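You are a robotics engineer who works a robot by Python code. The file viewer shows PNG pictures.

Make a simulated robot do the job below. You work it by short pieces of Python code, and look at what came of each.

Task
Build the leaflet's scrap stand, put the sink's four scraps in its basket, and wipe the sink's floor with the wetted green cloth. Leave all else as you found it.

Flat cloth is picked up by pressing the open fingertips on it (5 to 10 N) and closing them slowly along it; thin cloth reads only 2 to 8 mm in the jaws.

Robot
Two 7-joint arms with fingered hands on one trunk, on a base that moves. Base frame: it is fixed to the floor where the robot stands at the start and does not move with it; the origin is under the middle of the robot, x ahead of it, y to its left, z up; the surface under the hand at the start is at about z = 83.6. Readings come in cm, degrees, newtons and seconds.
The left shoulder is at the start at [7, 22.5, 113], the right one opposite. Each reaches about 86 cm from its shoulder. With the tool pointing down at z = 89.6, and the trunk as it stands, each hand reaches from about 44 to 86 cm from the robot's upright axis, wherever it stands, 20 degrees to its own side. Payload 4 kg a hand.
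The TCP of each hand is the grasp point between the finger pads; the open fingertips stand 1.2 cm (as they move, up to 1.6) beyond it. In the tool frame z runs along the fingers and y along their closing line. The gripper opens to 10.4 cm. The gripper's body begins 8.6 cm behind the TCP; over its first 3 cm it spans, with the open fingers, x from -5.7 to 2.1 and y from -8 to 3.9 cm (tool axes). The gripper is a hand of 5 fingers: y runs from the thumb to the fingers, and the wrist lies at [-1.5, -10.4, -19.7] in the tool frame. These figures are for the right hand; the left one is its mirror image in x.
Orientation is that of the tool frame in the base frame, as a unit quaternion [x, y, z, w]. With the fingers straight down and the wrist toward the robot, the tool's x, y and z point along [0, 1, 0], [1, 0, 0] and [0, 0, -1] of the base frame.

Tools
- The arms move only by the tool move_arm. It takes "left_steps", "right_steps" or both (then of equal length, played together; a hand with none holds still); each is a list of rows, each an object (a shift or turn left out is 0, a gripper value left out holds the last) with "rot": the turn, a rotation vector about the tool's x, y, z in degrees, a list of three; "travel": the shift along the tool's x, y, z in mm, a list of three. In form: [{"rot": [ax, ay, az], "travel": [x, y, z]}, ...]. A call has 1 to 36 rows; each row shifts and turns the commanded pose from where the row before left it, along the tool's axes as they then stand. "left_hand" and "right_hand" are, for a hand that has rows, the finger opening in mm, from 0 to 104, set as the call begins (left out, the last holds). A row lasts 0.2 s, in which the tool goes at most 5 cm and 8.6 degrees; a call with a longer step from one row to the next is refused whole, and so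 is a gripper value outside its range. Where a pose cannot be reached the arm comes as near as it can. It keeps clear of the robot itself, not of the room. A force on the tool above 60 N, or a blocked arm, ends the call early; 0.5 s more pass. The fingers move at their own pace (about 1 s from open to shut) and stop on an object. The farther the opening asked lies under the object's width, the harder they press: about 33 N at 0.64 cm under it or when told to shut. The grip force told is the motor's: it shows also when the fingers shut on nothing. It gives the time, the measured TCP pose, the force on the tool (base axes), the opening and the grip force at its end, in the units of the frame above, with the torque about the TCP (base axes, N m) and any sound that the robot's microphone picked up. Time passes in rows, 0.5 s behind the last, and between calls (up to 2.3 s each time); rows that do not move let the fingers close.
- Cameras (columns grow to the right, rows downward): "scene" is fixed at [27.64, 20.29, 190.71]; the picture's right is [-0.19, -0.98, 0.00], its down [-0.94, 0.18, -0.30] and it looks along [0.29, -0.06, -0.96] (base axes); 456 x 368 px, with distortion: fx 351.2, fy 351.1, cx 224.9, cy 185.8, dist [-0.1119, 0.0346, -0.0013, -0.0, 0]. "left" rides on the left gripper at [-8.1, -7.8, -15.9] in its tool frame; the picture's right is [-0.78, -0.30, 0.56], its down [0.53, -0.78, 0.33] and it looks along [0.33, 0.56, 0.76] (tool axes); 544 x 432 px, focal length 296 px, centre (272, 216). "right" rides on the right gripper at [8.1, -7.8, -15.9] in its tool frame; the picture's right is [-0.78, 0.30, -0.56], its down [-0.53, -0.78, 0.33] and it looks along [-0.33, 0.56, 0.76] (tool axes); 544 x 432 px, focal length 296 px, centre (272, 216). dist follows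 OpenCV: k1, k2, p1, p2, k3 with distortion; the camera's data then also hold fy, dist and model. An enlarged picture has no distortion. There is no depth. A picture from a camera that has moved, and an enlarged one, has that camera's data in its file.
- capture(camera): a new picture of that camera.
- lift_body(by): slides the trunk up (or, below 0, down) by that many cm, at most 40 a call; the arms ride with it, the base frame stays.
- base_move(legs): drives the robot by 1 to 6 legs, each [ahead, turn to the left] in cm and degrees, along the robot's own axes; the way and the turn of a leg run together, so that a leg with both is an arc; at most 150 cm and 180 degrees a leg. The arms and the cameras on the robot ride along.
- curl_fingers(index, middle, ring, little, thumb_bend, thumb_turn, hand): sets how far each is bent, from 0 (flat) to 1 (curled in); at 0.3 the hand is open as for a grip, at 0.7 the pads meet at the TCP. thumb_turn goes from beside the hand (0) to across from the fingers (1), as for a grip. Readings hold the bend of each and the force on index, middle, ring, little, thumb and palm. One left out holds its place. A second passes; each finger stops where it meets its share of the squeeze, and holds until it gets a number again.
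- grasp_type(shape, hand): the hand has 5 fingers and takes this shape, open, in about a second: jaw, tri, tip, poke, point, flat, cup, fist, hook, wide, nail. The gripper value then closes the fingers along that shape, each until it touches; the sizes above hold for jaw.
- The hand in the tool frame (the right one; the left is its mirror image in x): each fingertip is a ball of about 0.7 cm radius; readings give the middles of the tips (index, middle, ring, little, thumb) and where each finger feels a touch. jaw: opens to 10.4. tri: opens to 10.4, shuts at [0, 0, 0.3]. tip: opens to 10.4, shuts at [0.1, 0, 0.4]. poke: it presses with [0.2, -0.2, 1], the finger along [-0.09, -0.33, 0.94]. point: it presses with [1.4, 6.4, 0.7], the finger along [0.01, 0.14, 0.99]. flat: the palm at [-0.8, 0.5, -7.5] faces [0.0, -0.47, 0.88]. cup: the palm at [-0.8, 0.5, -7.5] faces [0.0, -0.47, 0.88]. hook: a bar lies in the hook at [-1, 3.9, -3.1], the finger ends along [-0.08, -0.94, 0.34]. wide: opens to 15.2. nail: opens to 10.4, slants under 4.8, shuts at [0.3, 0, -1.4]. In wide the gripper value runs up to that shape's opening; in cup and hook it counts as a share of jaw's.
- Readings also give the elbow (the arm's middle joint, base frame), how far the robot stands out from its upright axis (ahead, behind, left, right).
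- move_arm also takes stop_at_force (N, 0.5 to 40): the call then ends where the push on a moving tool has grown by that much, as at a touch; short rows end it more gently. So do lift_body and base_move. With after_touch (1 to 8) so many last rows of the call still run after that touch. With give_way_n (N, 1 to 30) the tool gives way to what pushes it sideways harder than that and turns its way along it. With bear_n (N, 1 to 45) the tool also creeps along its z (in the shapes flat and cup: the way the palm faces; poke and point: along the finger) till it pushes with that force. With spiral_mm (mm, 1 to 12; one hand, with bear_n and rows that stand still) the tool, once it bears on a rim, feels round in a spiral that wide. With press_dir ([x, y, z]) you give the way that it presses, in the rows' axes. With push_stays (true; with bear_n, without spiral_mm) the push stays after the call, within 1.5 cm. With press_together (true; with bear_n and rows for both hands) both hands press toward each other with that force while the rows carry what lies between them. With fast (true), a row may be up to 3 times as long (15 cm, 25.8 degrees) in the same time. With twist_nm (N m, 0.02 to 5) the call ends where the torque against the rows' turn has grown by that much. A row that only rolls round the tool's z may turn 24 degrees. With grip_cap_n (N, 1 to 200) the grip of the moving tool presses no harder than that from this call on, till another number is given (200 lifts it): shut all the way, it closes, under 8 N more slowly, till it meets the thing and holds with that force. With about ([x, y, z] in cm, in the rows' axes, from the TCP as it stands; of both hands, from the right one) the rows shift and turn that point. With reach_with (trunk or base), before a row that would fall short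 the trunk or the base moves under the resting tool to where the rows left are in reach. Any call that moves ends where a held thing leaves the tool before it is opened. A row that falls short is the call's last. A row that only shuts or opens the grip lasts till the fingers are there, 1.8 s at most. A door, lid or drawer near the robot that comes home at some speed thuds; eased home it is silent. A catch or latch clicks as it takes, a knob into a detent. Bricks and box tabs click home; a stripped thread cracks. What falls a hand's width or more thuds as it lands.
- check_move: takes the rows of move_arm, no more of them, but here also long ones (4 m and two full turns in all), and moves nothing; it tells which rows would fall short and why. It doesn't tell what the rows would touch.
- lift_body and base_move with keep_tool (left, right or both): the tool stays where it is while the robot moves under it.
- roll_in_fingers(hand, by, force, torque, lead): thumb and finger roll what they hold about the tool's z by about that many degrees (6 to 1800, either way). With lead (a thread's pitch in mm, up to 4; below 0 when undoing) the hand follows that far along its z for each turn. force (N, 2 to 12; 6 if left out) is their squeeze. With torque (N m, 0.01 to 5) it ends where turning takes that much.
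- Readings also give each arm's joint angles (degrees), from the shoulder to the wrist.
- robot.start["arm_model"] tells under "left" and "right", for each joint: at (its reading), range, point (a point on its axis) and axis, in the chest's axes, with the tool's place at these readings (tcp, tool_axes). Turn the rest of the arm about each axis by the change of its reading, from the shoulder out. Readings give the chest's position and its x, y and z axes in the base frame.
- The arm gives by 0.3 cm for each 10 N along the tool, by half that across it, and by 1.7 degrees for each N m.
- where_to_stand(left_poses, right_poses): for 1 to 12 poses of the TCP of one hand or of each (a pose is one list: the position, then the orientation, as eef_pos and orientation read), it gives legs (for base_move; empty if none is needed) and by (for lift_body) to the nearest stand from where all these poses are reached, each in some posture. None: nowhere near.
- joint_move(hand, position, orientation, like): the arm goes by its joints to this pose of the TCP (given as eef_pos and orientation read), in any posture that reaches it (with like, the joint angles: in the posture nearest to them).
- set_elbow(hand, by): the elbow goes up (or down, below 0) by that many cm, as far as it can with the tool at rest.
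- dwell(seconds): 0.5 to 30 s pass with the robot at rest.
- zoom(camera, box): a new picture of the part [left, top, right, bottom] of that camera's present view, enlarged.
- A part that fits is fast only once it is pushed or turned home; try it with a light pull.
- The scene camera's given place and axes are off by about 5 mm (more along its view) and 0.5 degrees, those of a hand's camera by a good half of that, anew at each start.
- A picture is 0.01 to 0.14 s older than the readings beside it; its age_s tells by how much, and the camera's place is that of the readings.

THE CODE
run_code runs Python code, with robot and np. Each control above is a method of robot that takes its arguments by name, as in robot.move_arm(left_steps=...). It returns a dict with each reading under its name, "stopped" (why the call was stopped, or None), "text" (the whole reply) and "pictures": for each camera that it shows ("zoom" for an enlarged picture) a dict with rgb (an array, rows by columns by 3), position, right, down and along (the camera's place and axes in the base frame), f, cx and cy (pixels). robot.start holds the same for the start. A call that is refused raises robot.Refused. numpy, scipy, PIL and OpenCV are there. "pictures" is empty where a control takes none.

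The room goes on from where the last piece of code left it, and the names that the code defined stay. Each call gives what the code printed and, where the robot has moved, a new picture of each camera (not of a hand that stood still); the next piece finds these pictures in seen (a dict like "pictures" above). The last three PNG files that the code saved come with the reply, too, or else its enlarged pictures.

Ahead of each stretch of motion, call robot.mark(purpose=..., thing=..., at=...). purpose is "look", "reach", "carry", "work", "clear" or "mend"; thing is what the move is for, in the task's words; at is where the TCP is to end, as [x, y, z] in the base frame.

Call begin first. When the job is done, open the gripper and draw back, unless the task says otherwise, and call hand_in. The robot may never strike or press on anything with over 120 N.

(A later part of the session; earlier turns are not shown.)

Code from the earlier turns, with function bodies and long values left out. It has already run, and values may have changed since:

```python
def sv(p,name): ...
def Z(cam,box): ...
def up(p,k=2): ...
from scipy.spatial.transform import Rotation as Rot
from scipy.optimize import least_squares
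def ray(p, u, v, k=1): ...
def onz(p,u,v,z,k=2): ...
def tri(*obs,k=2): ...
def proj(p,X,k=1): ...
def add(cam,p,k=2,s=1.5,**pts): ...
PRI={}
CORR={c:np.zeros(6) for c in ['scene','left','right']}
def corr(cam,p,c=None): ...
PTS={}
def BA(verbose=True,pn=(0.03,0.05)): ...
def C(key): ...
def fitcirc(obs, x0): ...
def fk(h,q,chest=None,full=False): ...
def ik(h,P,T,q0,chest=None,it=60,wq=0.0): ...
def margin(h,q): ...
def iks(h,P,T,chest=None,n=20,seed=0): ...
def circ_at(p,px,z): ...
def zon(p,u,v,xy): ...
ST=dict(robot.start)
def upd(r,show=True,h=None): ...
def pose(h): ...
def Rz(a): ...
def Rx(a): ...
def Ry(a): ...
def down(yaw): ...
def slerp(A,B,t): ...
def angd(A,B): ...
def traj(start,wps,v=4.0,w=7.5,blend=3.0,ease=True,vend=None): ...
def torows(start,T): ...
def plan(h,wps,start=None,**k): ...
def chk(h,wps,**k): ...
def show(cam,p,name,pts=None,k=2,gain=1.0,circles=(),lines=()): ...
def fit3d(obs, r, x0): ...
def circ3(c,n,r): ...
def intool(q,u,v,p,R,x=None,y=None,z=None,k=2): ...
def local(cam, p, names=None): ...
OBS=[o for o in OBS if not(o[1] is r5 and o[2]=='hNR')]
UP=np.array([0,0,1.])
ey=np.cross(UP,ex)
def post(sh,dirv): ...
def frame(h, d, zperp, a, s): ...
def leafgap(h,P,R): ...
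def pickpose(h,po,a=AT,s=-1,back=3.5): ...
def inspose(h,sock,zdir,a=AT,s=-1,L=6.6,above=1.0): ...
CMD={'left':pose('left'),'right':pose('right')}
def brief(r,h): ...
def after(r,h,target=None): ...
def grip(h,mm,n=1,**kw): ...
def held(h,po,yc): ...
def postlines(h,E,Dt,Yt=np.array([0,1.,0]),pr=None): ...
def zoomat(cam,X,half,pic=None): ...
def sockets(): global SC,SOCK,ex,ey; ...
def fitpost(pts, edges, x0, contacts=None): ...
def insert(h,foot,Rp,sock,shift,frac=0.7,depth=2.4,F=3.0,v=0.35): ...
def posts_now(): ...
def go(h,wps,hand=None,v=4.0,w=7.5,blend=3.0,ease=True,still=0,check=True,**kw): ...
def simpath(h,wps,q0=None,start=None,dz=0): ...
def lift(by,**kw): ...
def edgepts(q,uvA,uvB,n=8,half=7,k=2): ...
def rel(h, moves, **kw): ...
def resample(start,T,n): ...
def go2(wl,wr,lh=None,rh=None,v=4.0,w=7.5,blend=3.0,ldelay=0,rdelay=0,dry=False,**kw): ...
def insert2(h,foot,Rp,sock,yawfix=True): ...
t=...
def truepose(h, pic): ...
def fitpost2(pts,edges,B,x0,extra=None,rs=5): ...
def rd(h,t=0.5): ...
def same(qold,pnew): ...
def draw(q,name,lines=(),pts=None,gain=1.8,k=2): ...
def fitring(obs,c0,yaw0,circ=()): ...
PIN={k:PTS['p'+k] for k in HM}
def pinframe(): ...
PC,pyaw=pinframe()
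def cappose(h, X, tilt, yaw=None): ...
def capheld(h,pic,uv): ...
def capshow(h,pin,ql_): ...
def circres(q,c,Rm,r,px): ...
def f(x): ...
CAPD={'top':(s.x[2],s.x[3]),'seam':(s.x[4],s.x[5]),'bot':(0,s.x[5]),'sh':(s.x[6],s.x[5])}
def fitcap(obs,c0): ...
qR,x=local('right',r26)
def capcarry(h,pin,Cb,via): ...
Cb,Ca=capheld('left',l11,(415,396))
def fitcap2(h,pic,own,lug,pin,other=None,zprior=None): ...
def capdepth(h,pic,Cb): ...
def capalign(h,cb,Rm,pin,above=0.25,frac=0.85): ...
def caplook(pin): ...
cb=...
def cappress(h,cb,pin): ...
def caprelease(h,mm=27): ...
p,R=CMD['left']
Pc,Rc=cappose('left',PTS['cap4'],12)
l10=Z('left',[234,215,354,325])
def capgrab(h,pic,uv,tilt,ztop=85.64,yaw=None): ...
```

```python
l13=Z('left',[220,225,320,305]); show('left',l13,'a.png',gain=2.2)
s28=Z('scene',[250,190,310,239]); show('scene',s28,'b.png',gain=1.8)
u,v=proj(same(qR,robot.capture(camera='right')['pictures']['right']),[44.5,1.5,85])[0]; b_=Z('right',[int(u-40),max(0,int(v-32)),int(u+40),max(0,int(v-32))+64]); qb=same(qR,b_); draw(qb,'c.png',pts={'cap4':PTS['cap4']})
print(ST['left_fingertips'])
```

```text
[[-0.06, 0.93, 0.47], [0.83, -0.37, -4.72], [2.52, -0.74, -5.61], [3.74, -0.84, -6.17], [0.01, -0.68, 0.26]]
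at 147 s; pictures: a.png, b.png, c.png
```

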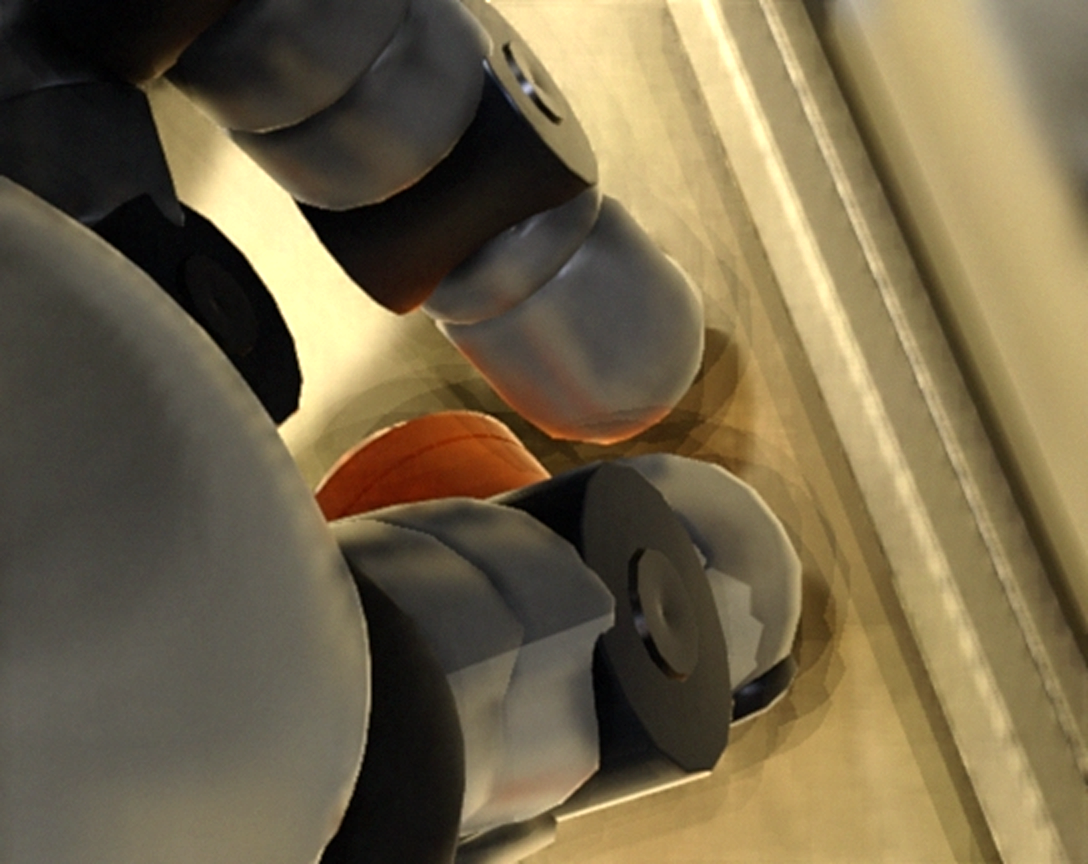

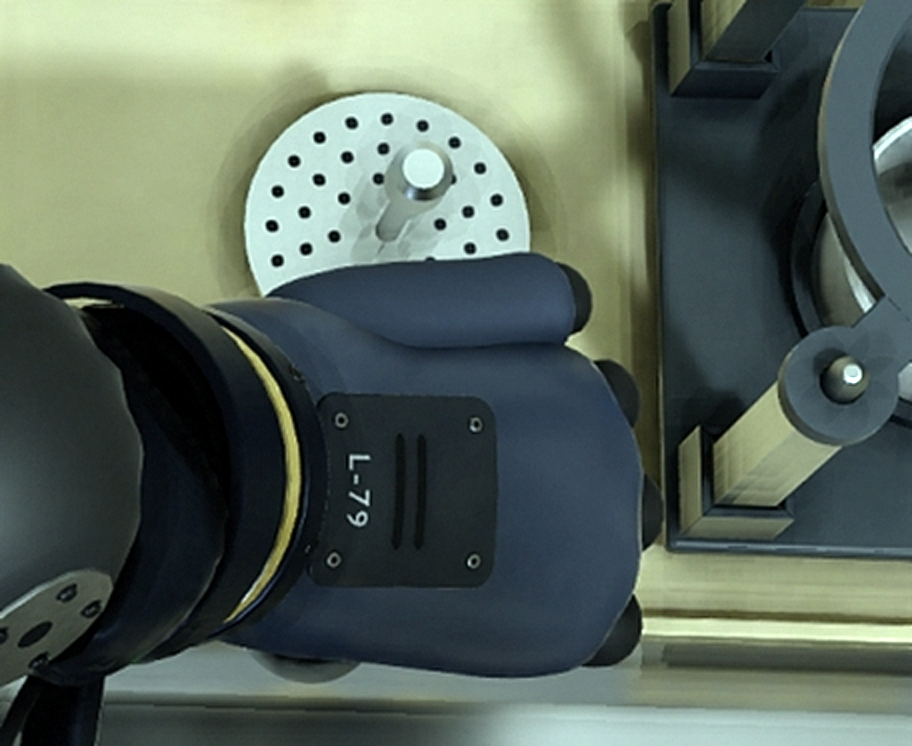

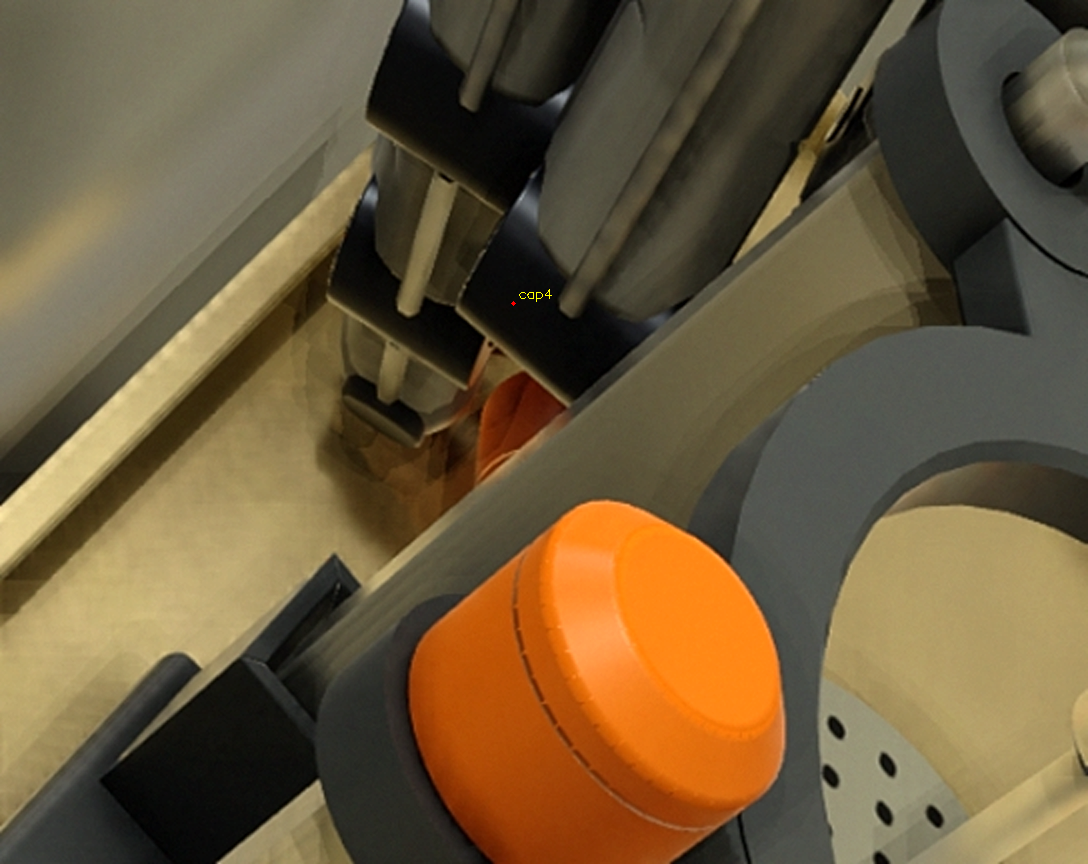

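```python
CMD['left']=pose('left'); p,R=CMD['left']
robot.mark(purpose='mend',thing='cap',at=list(p+[0.7,0,3.2]))
r=go('left',[(p+[0,0,1.5],R),(p+[0.7,0,3.2],R)],hand=32,v=1.5,blend=.5)
l13=Z('left',[234,225,344,315]); show('left',l13,'a.png',PTS,gain=2.0)
```

```text
t=148.2 left pos=[43.64, 1.79, 88.85] F=[0.7, 0.1, -0.1] T=[0.01, 0.02, 0.0] w=3.16 gf=0.0 ff=[0.0, 0.0, 0.0, 0.0, 0.0, 0.0] q=[53.5, 34.8, -64.9, 111.8, 76.6, -66.3, -40.9] elbow=[30.2, 39.83, 102.62] chest=[-0.11, -0.06, 118.91]
  err [-0.07  0.04  0.07] 0.0 rows 4
at 148 s; pictures: scene, left, a.png
```

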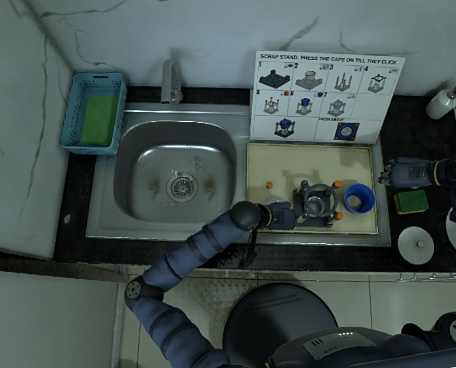

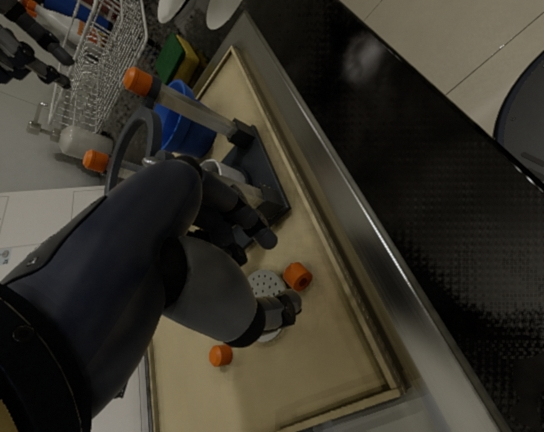

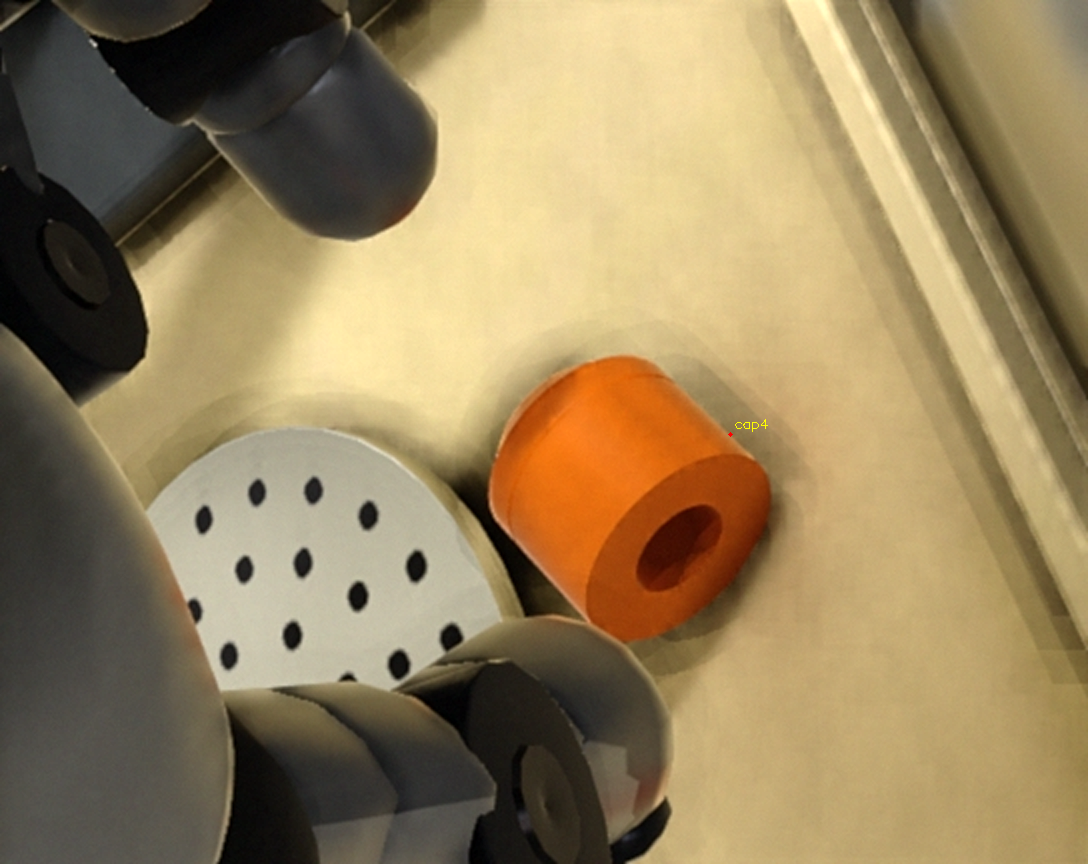

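```python
ql=corr('left',l13)
def f(x):
    a=np.array([np.cos(np.radians(x[2])),np.sin(np.radians(x[2])),0]); Rm=np.stack([UP,np.cross(a,UP),a],1); c=np.r_[x[:2],x[3]]
    return circres(ql,c,Rm,0.9,[(722,454),(771,500),(735,585),(630,641),(587,605),(612,525),(665,472)])+circres(ql,c+1.33*a,Rm,.9,[(490,495),(520,410),(570,368),(620,355)])+list((proj(ql,c,2)[0]-[679,548]))+[(x[3]-85.0)/0.05]
s=least_squares(f,[44.8,2.2,-100,85.0],jac='3-point'); print(s.x,np.round(s.fun,1))
ca=np.array([np.cos(np.radians(s.x[2])),np.sin(np.radians(s.x[2])),0]); cc=np.r_[s.x[:2],85.0]+0.75*ca; print(cc,ca,PTS['knob'])
print(circ_at(ql,[(150,505),(230,445),(310,428),(400,460),(470,530),(503,610)],84.45))
s28=Z('scene',[250,190,310,239]); print(onz(corr('scene',s28),421,169,PTS['knob'][2]))
```

```text
[ 44.71   1.79 -77.63  85.  ] [-2.6  0.5  4.4 -1.3  0.1  2.6  2.7 -3.3  1.8  1.2 -1.7  1.4 -0.4  0.1]
[44.88  1.06 85.  ] [ 0.21 -0.98  0.  ] [49.47 -0.07 89.59]
(array([49.76, -0.01,  3.06]), np.float64(0.035))
[49.58 -0.06 89.59]
at 148 s; pictures: 311_zoom.png
```

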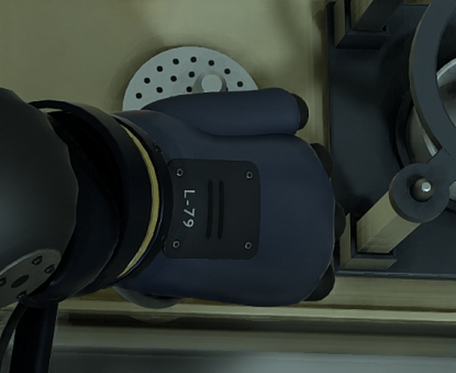

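```python
Rc=down(16); G=np.r_[s.x[:2],85.0]+0.82*ca; Pc=G-Rc@np.array([0,0.3,0.35]); print(Pc)
Rf=frame('left',UP,-ey,0,+1)
p,R=CMD['left']
w1=[(p+[-0.3,2.0,1.5],slerp(R,Rc,.45)),(Pc+[-0.3,1.0,3.5],slerp(R,Rc,.95)),(Pc+[0,0,1.6],Rc)]
Pn=PIN['NL']+[0,0,1.3]+0.35*ey
w2=[(Pc,Rc),(Pc+[-.5,2,6],Rc),((42,6,99),slerp(Rc,Rf,.6)),(Pn+[0,0,1.5]+2*ey,Rf),(Pn,Rf),(Pn-[0,0,1.5],Rf)]
Q=simpath('left',w1+w2); chk('left',w1+w2)
# clearance of the hand camera and knuckles to the stand on the way
def clear(h,T,obst):
    m=-1 if h=='left' else 1
    body={'cam':((8.1,-7.8,-15.9),2.0),'brk':((4.5,-8,-15.5),1.2),'mcpI':((1.0,3.6,-7.3),1.2),'pipI':((0,3,-3.6),0.95),'pipM':((-0.9,2.6,-3.6),0.95),'mcpL':((-4.6,2,-7.5),1.2),'pipL':((-4,2.2,-4.5),0.9),'then':((0.5,-4,-8),2.0),'palm':((0,-1,-11),2.4)}
    best={}
    for P,R in T:
        for k,(v,r_) in body.items():
            X=P+R@(np.array(v)*[m,1,1])
            for o,(c,z0,z1,ro) in obst.items():
                d=np.hypot(max(np.linalg.norm(X[:2]-c[:2])-ro,0),max(z0-X[2],X[2]-z1,0))-r_
                if d<best.get(o,(9,))[0]: best[o]=(round(d,1),k)
    print(best)
OBST={k:(PIN[k],84,97.2,1.06) for k in PIN}; OBST['knob']=(np.array([49.58,-0.06]),84,89.6,0.65); OBST['ring']=(PC,94.9,95.7,4.75)
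clear('left',traj(CMD['left'],w1+w2[:4],v=1,w=3),OBST)
```

```text
[44.6   0.91 85.35]
min [  20.   11.  -76.  112.    0. -115.  -38.] max [ 56.  56. -44. 137. 106.  -9.  95.] end [ 20.  36. -50. 112. 106. -14.  23.] maxerr 0.01
every row is in reach
left fingertips at the last pose, as now bent (base frame): [[45.1, -6.1, 96.2], [43.7, -0.5, 95.3], [43.5, 0.3, 93.7], [43.6, 1.0, 92.6], [40.5, -4.9, 96.2]]
{'NL': (np.float64(2.2), 'then'), 'ring': (np.float64(4.5), 'pipL'), 'knob': (np.float64(1.3), 'pipI'), 'FL': (np.float64(6.6), 'mcpL'), 'NR': (np.float64(4.8), 'cam')}
at 148 s; pictures: scene
```

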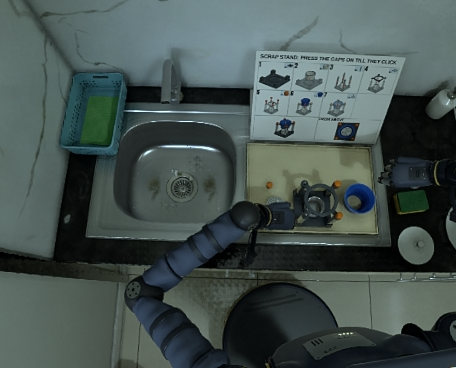

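```python
robot.mark(purpose='mend',thing='cap',at=list(Pc))
r=go('left',w1,hand=28,blend=2); print(ST['left_fingertips'])
l13=Z('left',[234,225,344,315]); show('left',l13,'a.png',gain=2.0,lines=[circ3(np.r_[s.x[:2],85.0]+hh*ca,ca,0.9) for hh in (0,1.33)])
u,v=proj(same(qR,robot.capture(camera='right')['pictures']['right']),[44.5,1.5,85])[0]; b_=Z('right',[int(u-40),max(0,int(v-32)),int(u+40),max(0,int(v-32))+64]); qb=same(qR,b_); draw(qb,'c.png',lines=[circ3(np.r_[s.x[:2],85.0]+hh*ca,ca,0.9) for hh in (0,1.33)])
```

```text
t=152.3 left pos=[44.63, 0.91, 86.89] F=[0.0, 0.3, -0.2] T=[-0.01, -0.03, 0.0] w=2.98 gf=0.0 ff=[0.1, 0.1, 0.0, 0.1, 0.1, 0.0] q=[37.4, 10.4, -62.7, 115.3, 1.8, -115.3, 76.0] elbow=[27.62, 26.71, 93.27] chest=[0.06, -0.02, 118.79]
  err [ 0.03  0.   -0.06] 0.26 rows 18
[[-0.03, 2.09, 0.39], [0.91, -0.45, -4.68], [2.52, -0.68, -5.49], [3.61, -0.87, -6.2], [-0.02, -2.21, 0.33]]
at 152 s; pictures: scene, left, a.png, c.png
```

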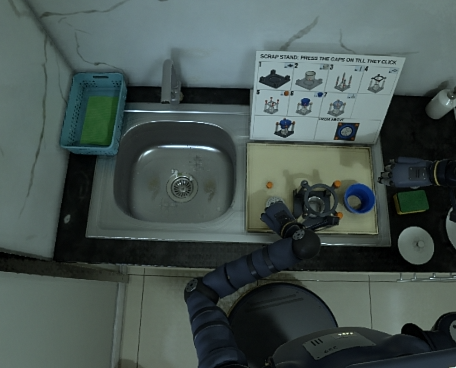

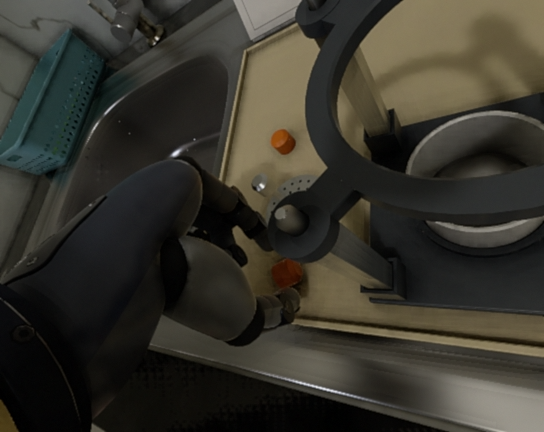

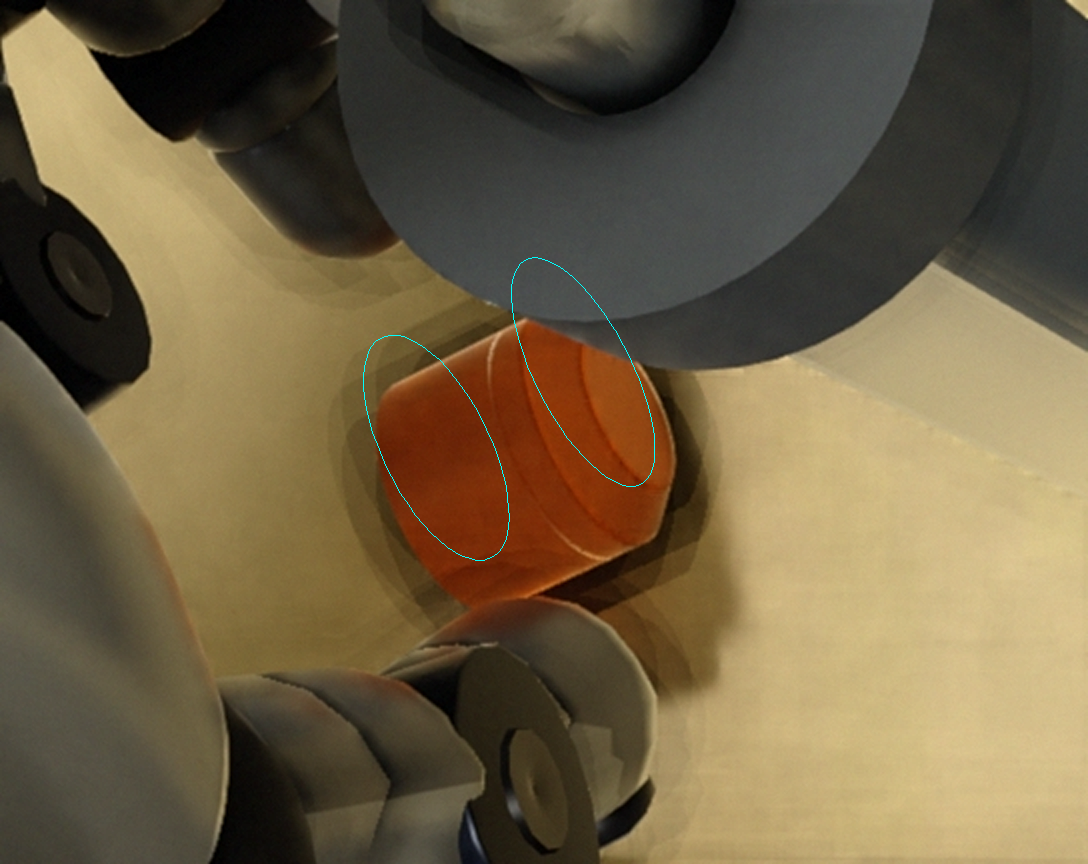

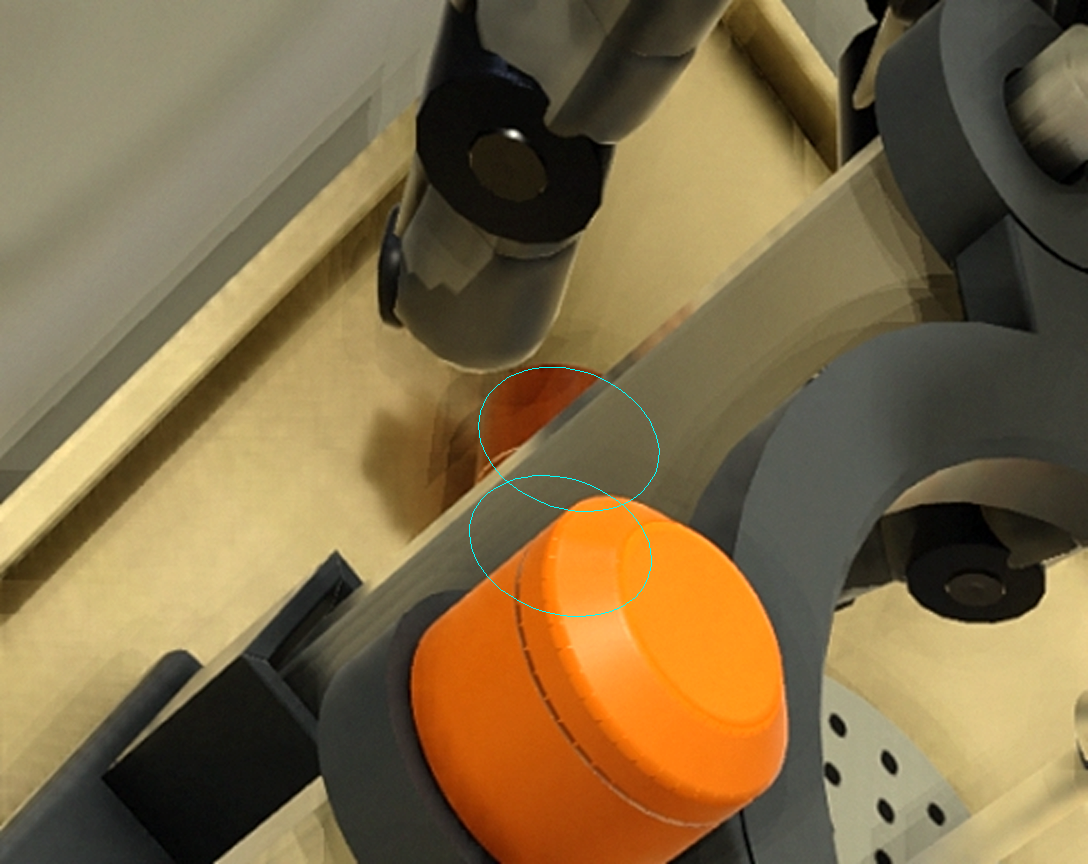

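```python
l14=Z('left',[220,90,440,320]); show('left',l14,'a.png',PTS,gain=2.0); print(ST['left_orientation'],CMD['left'][0],Rot.from_matrix(CMD['left'][1]).as_quat())
```

```text
[0.602, 0.799, 0.002, -0.001] [44.61  0.91 86.93] [ 0.6  0.8  0.  -0. ]
at 152 s; pictures: a.png
```

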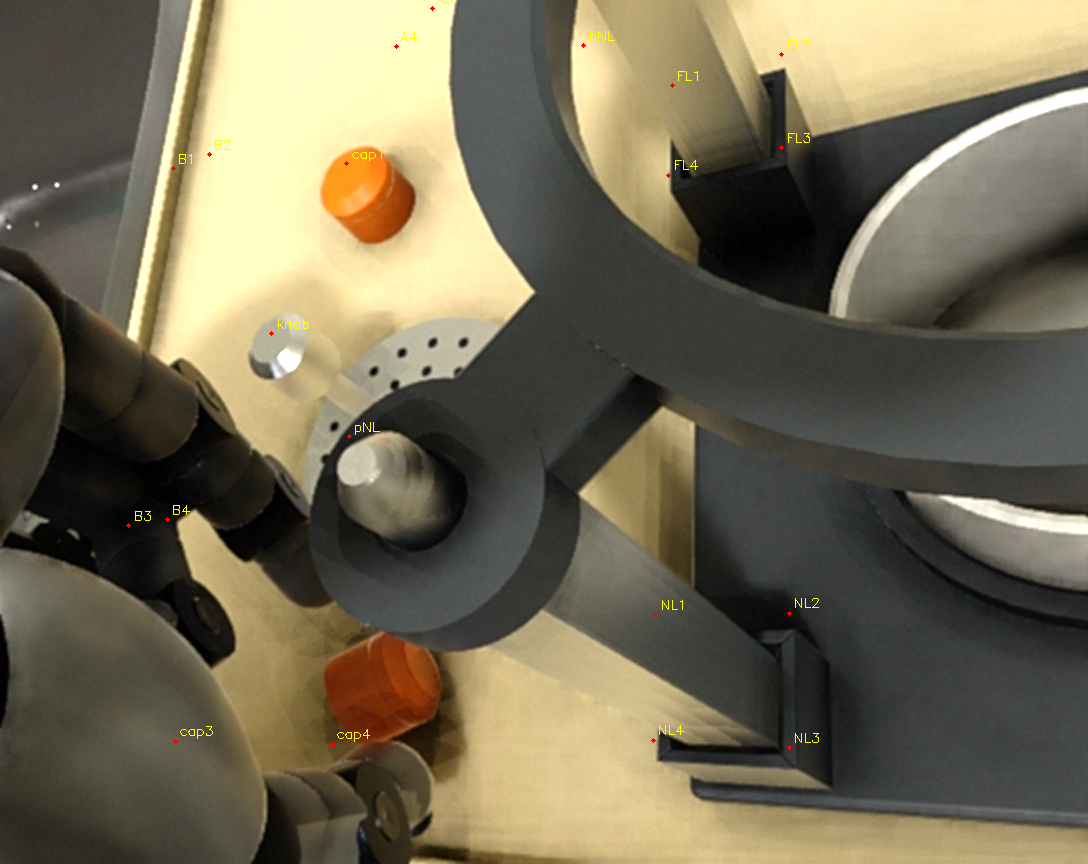

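```python
add('left',l14,FL2=(785,70),FL3=(785,162),FL4=(671,191),NL2=(793,630),NL3=(793,764),NL4=(658,760),pNL=(356,465),knob=(273,347),cap1=(350,176),s=2)
def local(cam,p,pn=(.15,.25)):
    ob=[o for o in OBS if o[0]==cam and np.allclose(o[1]['position'],p['position']) and o[2] not in PRI]
    def f(x): return np.r_[np.concatenate([(proj(corr(cam,o[1],CORR[cam]+x),PTS[o[2]],o[5])[0]-[o[3],o[4]])/o[6] for o in ob]),x/np.array([pn[0]]*3+[pn[1]]*3)]
    x=least_squares(f,np.zeros(6)).x; return corr(cam,p,CORR[cam]+x),x
ql,x=local('left',l13); pt,Rt=truepose('left',l13); print(x,pt,pose('left')[0])
def f(x):
    a=np.array([np.cos(np.radians(x[2])),np.sin(np.radians(x[2])),0]); Rm=np.stack([UP,np.cross(a,UP),a],1); c=np.r_[x[:2],85.0]
    return circres(ql,c,Rm,0.9,[(377,440),(392,505),(440,582),(385,392)])+circres(ql,c+1.0*a,Rm,.9,[(488,370),(510,455),(560,532),(600,559)])+circres(ql,c+1.55*a,Rm,.61,[(583,365),(600,425),(645,483),(675,455)])
s=least_squares(f,[44.7,1.8,-78],jac='3-point'); print(s.x,np.round(s.fun,1))
ca=np.array([np.cos(np.radians(s.x[2])),np.sin(np.radians(s.x[2])),0]); G=np.r_[s.x[:2],85.0]+0.82*ca
CMD['left']=(pt,Rt); Pc=G-Rt@np.array([0,0.2,0.35]); print(Pc)
r=go('left',[(Pc+[0,0,.9],Rt),(Pc-[0,0,.2],Rt)],v=0.5,blend=.3,ease=False,stop_at_force=2.0)
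l13=Z('left',[234,225,344,315]); show('left',l13,'a.png',gain=2.0)
```

```text
[-0.05 -0.18  0.02  0.21 -0.02 -0.03] [44.87  0.89 86.98] [44.63  0.91 86.89]
[ 44.61   1.74 -78.8 ] [-1.8 -2.7 -1.8 -2.1 -2.6 -1.7 -1.1 -1.6  5.1  3.7  2.8 -2.2]
[44.57  0.88 85.35]
t=153.9 left pos=[44.49, 0.99, 85.32] F=[0.8, -0.2, 2.0] T=[0.03, -0.04, 0.0] w=2.92 gf=0.1 ff=[1.4, 0.1, 0.1, 0.0, 0.7, 0.0] q=[35.8, 11.1, -63.6, 114.5, 0.5, -113.1, 76.6] elbow=[26.86, 27.22, 92.69] chest=[0.05, -0.03, 118.79]
  tips [[-0.03, 2.09, 0.39], [0.91, -0.45, -4.68], [2.52, -0.68, -5.49], [3.61, -0.87, -6.2], [-0.03, -2.09, 0.3]] touch [[-0.29, 2.29, 1.23], None, None, None, [0.59, -2.7, 0.59]]
  >> stopped in row 4 (left hand): the force on the tool changed by as much as was asked; the commanded pose now lies on the row's line, as far along as the tool got
  err [-0.08  0.11  0.17] 0.2 rows 4
at 154 s; pictures: scene, left, a.png
```

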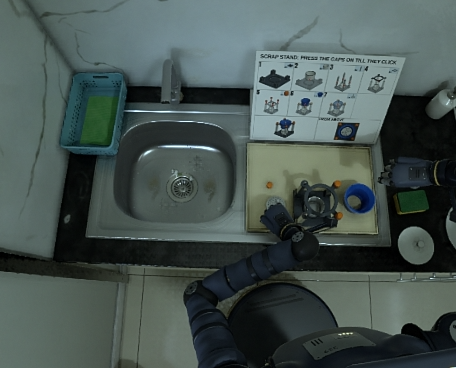

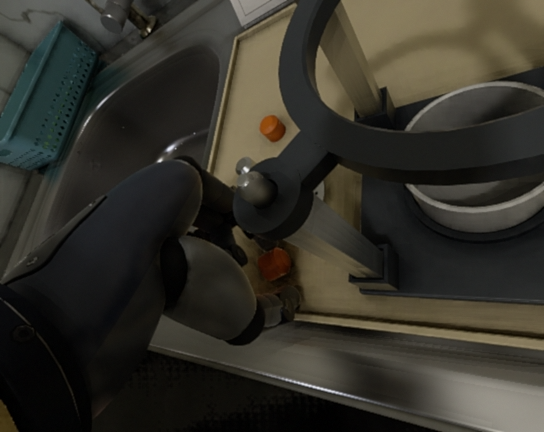

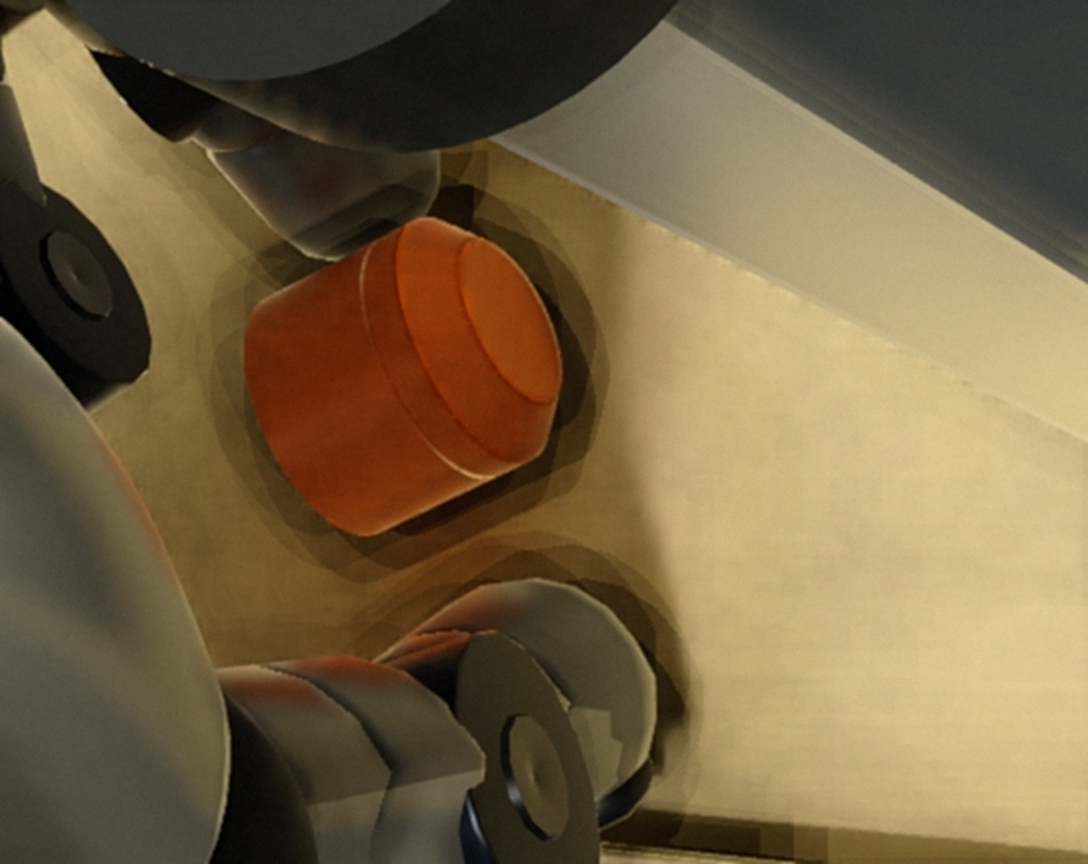

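```python
import inspect
print(CAPD)
l14=Z('left',[234,225,344,315]); show('left',l14,'a.png',{},gain=1.8)
```

```text
{'top': (np.float64(1.5518870769325102), np.float64(0.611756976940625)), 'seam': (np.float64(1.0005634531753607), np.float64(0.9014244903109547)), 'bot': (0, np.float64(0.9014244903109547)), 'sh': (np.float64(1.3336011434907813), np.float64(0.9014244903109547))}
at 154 s; pictures: a.png
```

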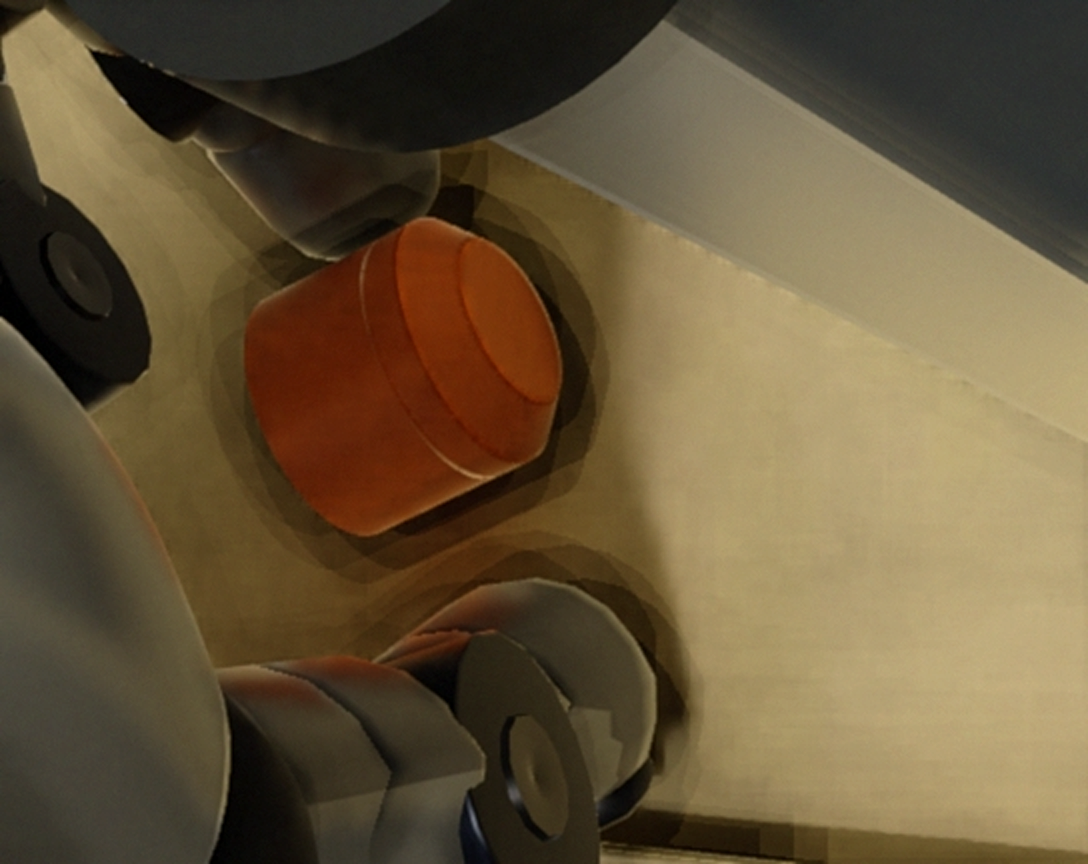

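```python
q=corr('left',l14); p,R=pose('left')
obs={'top':[(459,272),(475,236),(561,370),(545,403),(490,357)],'seam':[(361,280),(385,375),(470,476)],'bot':[(245,350),(275,455),(345,533)],'sh':[(396,262),(425,360),(505,459)]}
def axR(yaw,pit):
    a=np.array([np.cos(np.radians(yaw))*np.cos(np.radians(pit)),np.sin(np.radians(yaw))*np.cos(np.radians(pit)),np.sin(np.radians(pit))])
    x=np.cross(UP,a);x/=np.linalg.norm(x); return np.stack([x,np.cross(a,x),a],1)
def f(x):
    Rm=axR(x[3],x[4]); r=[]
    for k,px in obs.items(): r+=[e/2 for e in circres(q,x[:3]+CAPD[k][0]*Rm[:,2],Rm,CAPD[k][1],px)]
    return r+[x[4]/1.5,(x[2]-85.0)/0.3]
s=least_squares(f,[44.7,1.7,85,-78,0.1],jac='3-point'); print(s.x,np.round(s.fun,1))
Rm=axR(*s.x[3:]); print('bottom in tool',R.T@(s.x[:3]-p),'axis',R.T@Rm[:,2],'mid',R.T@(s.x[:3]+0.67*Rm[:,2]-p))
draw(q,'a.png',lines=[circ3(s.x[:3]+hh*Rm[:,2],Rm[:,2],rr) for hh,rr in CAPD.values()],pts={'i':p+R@np.array(ST['left_fingertips'][0]),'t':p+R@np.array(ST['left_fingertips'][4]),'tcp':p})
```

```text
[ 44.41   1.7   85.19 -79.29   0.59] [ 2.3 -0.3  0.6  1.5  2.6  0.   0.4 -0.   0.9  0.6 -0.7 -2.6 -1.4 -2.6  0.4  0.6]
bottom in tool [0.7  0.12 0.13] axis [-1.   -0.09 -0.01] mid [0.04 0.06 0.12]
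at 154 s; pictures: a.png
```

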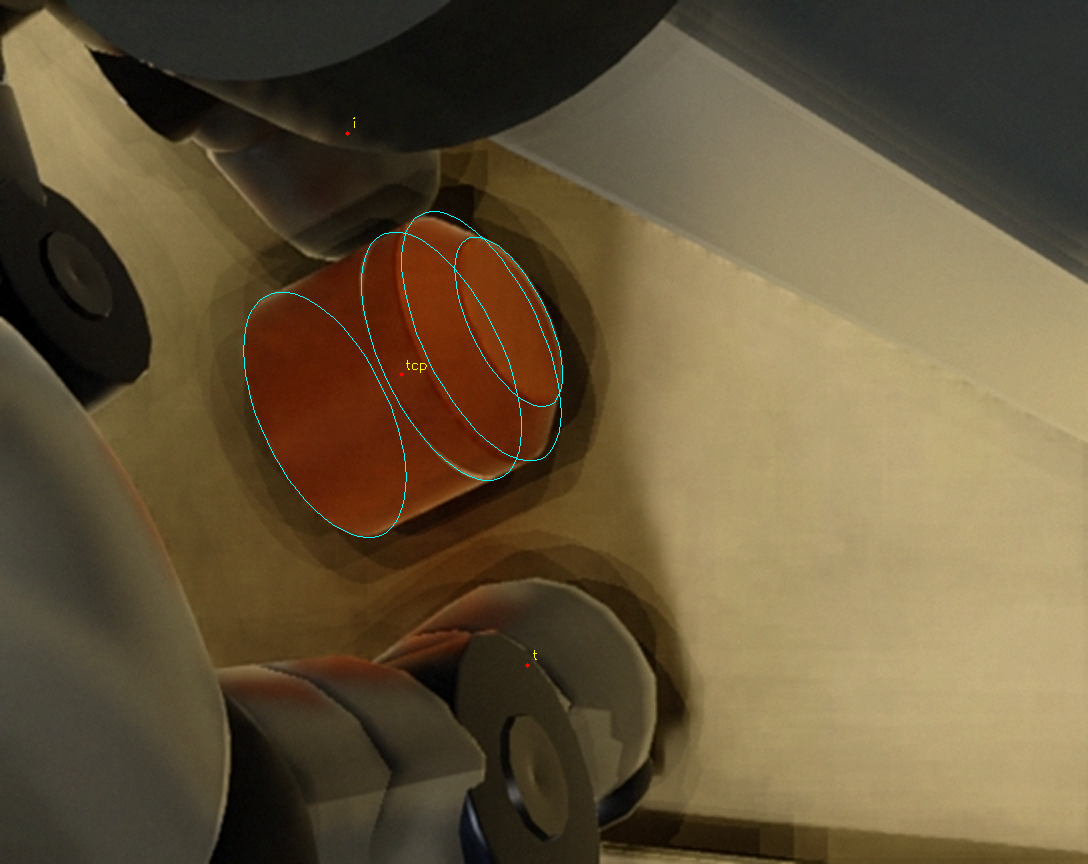

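```python
robot.mark(purpose='mend',thing='cap',at=list(pose('left')[0]))
r=grip('left',0,n=4,grip_cap_n=16)
print(ST['left_touch'],ST['left_fingertips'],ST['left_finger forces'])
l15=Z('left',[234,225,344,315]); show('left',l15,'a.png',{},gain=1.8)
```

```text
t=155.2 left pos=[44.32, 0.99, 85.38] F=[0.62, 0.28, 1.53] T=[0.04, 0.01, 0.0] w=1.25 gf=14.0 ff=[14.4, 0.0, 0.0, 0.0, 12.8, 0.0] q=[35.8, 11.1, -63.7, 114.6, 0.5, -113.2, 76.6] elbow=[27.04, 27.06, 92.81] chest=[0.05, -0.03, 118.79]
  tips [[-0.49, 1.01, 0.4], [0.93, -0.46, -5.25], [2.47, -0.72, -5.94], [3.61, -0.68, -6.59], [0.3, -1.32, 0.22]] touch [[-0.45, 0.61, 0.29], None, None, None, [-0.01, -0.96, 0.22]]
[[-0.45, 0.61, 0.29], None, None, None, [-0.01, -0.96, 0.22]] [[-0.49, 1.01, 0.4], [0.93, -0.46, -5.25], [2.47, -0.72, -5.94], [3.61, -0.68, -6.59], [0.3, -1.32, 0.22]] [14.4, 0.0, 0.0, 0.0, 12.8, 0.0]
at 155 s; pictures: scene, left, a.png
```

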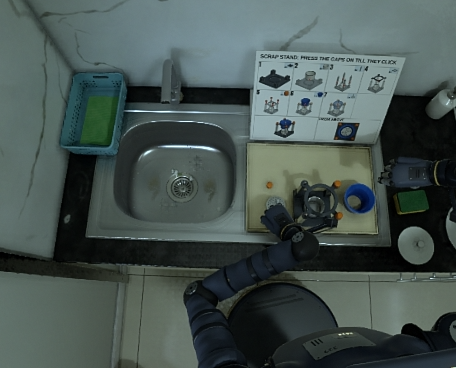

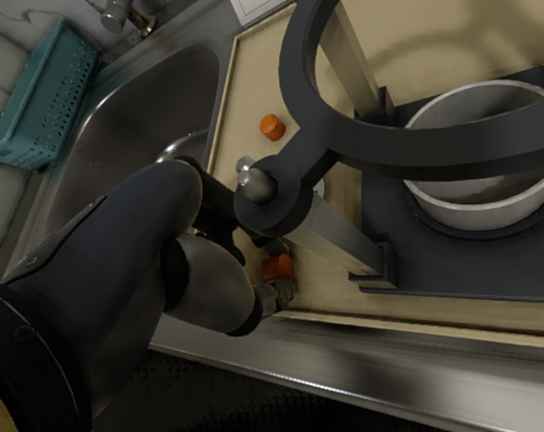

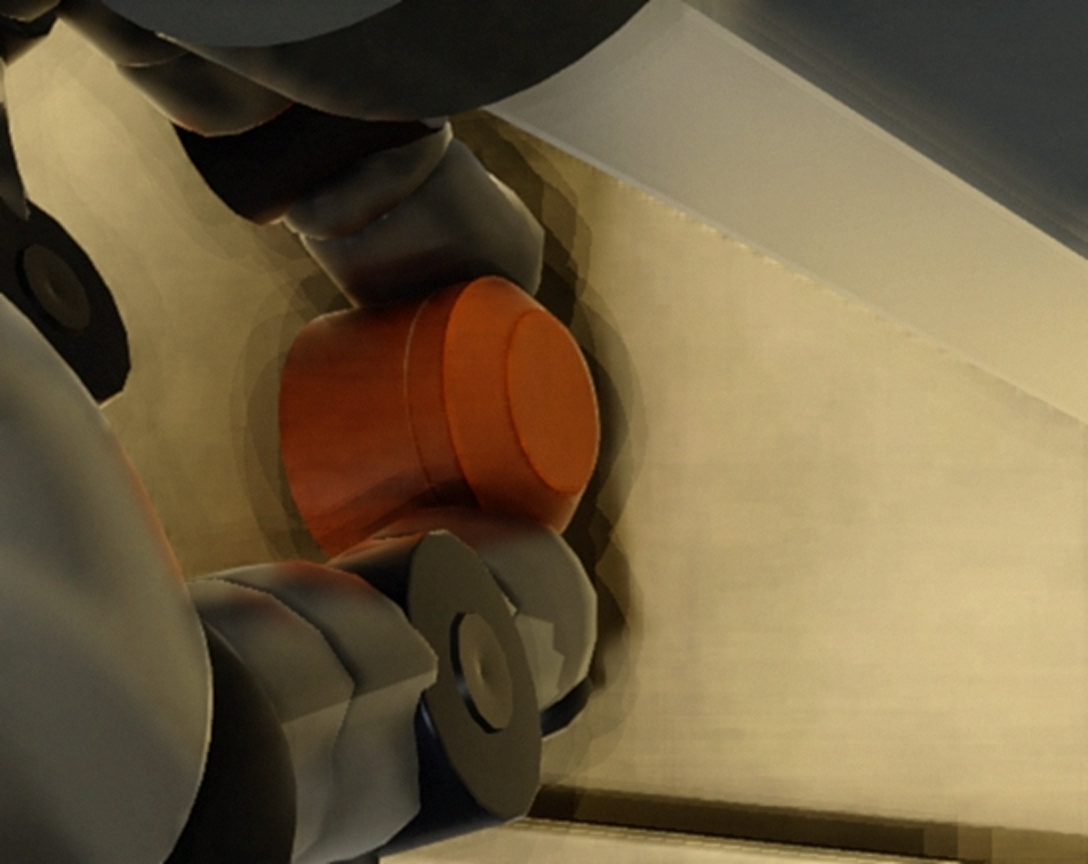

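```python
q=corr('left',l15); p,R=pose('left')
obs={'top':[(506,360),(535,310),(597,425),(573,491),(520,435)],'seam':[(406,360),(412,430),(432,490),(420,308)],'bot':[(279,420),(292,345),(302,520)],'sh':[(443,365),(452,440),(475,500),(465,290)]}
s=least_squares(f,[44.5,1.7,85.2,-90,0.1],jac='3-point'); print(s.x,np.round(s.fun,1))
Rm=axR(*s.x[3:]); Cb=R.T@(s.x[:3]-p); Ca=R.T@Rm[:,2]; print('bottom in tool',Cb,'axis',Ca,'mid',Cb+0.67*Ca)
draw(q,'a.png',lines=[circ3(s.x[:3]+hh*Rm[:,2],Rm[:,2],rr) for hh,rr in CAPD.values()])
Rf=frame('left',UP,-ey,0,+1); print(Rf, Rf@Ca)
print(OBST if len(str(OBST))<1500 else len(OBST))
```

```text
[ 44.04   1.52  85.13 -92.67   0.2 ] [ 2.3  0.5  0.4  1.2  4.1  0.5  1.4  1.5  0.3  0.2  0.4 -1.2 -2.3 -2.6 -3.2 -0.9  0.1  0.4]
bottom in tool [ 0.58 -0.13  0.26] axis [-0.95 -0.32 -0.01] mid [-0.05 -0.34  0.25]
[[-0.    0.97 -0.23]
 [-0.   -0.23 -0.97]
 [-1.    0.    0.  ]] [-0.31  0.08  0.95]
{'FL': (array([51.79, -7.55, 96.45]), 84, 97.2, 1.06), 'FR': (array([ 49.7 , -16.52,  96.45]), 84, 97.2, 1.06), 'NR': (array([ 40.72, -14.42,  96.45]), 84, 97.2, 1.06), 'NL': (array([42.81, -5.46, 96.45]), 84, 97.2, 1.06), 'knob': (array([49.58, -0.06]), 84, 89.6, 0.65), 'ring': (array([ 46.26, -10.99,  96.45]), 94.9, 95.7, 4.75)}
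at 155 s; pictures: a.png
```

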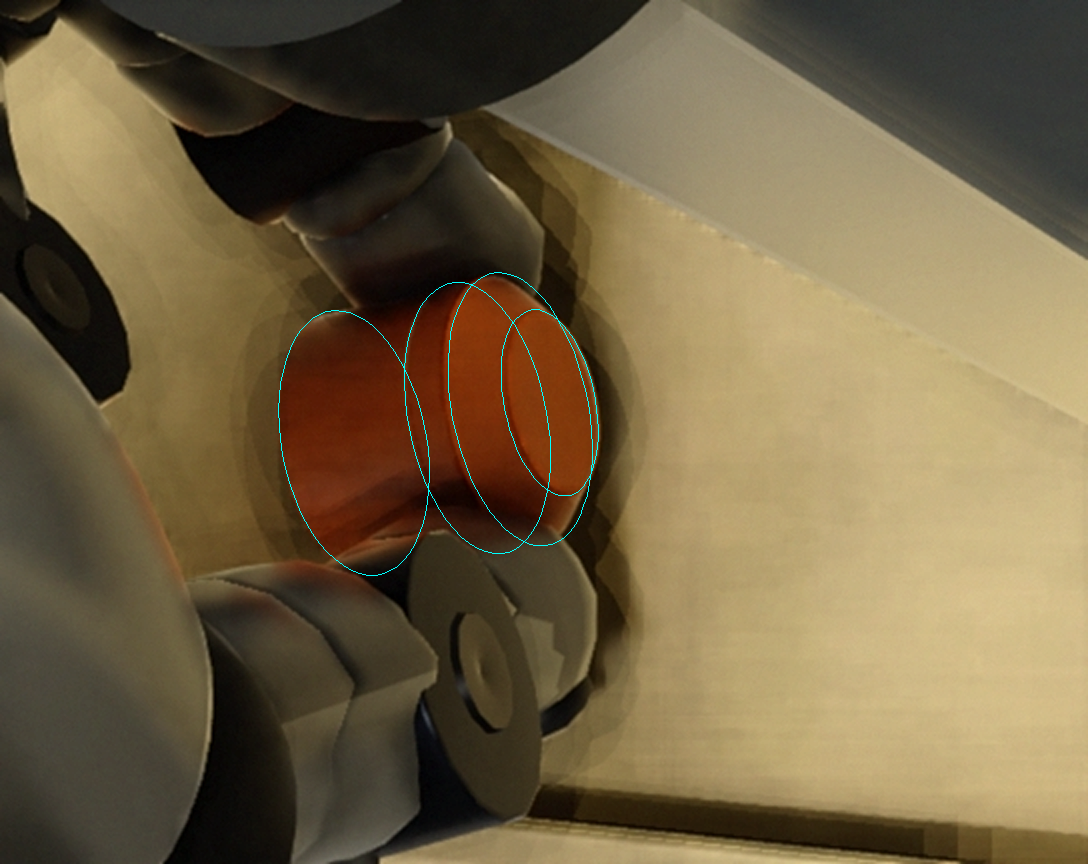

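```python
def alignR(R,a_tool,target=UP):
    a=R@a_tool; ax=np.cross(a,target); s_=np.linalg.norm(ax); return Rot.from_rotvec(ax/s_*np.arctan2(s_,a@target)).as_matrix()@R
Rf2=alignR(Rf,Ca); print(Rf2)
Pc,Rc=pose('left'); CMD['left']=(Pc,Rc)
Pn=PIN['NL']+[0,0,0.55]-Rf2@Cb; print(Pn)
w2=[(Pc+[-.3,1.5,6],Rc),(np.array((42,6,99.)),slerp(Rc,Rf2,.6)),(Pn+[0,0,1.5]+2*ey,Rf2),(Pn,Rf2)]
simpath('left',w2); clear('left',traj(pose('left'),w2,v=1,w=3),OBST); chk('left',w2)
```

```text
[[-0.31  0.92 -0.23]
 [ 0.08 -0.21 -0.97]
 [-0.95 -0.32 -0.01]]
[43.17 -5.29 97.51]
min [  21.   11.  -76.  116.    1. -115.   76.] max [ 57.  50. -39. 135.  72. -30.  97.] end [ 21.  34. -44. 118.  69. -30.  76.] maxerr 0.01
{'NR': (np.float64(4.6), 'cam'), 'NL': (np.float64(2.4), 'then'), 'ring': (np.float64(3.0), 'pipI'), 'FL': (np.float64(5.2), 'pipI'), 'knob': (np.float64(1.5), 'pipI')}
every row is in reach
left fingertips at the last pose, as now bent (base frame): [[44.1, -6.0, 97.6], [43.6, -0.2, 96.7], [43.1, 0.8, 95.3], [42.9, 1.5, 94.3], [41.7, -5.2, 97.6]]
at 155 s; pictures: scene
```

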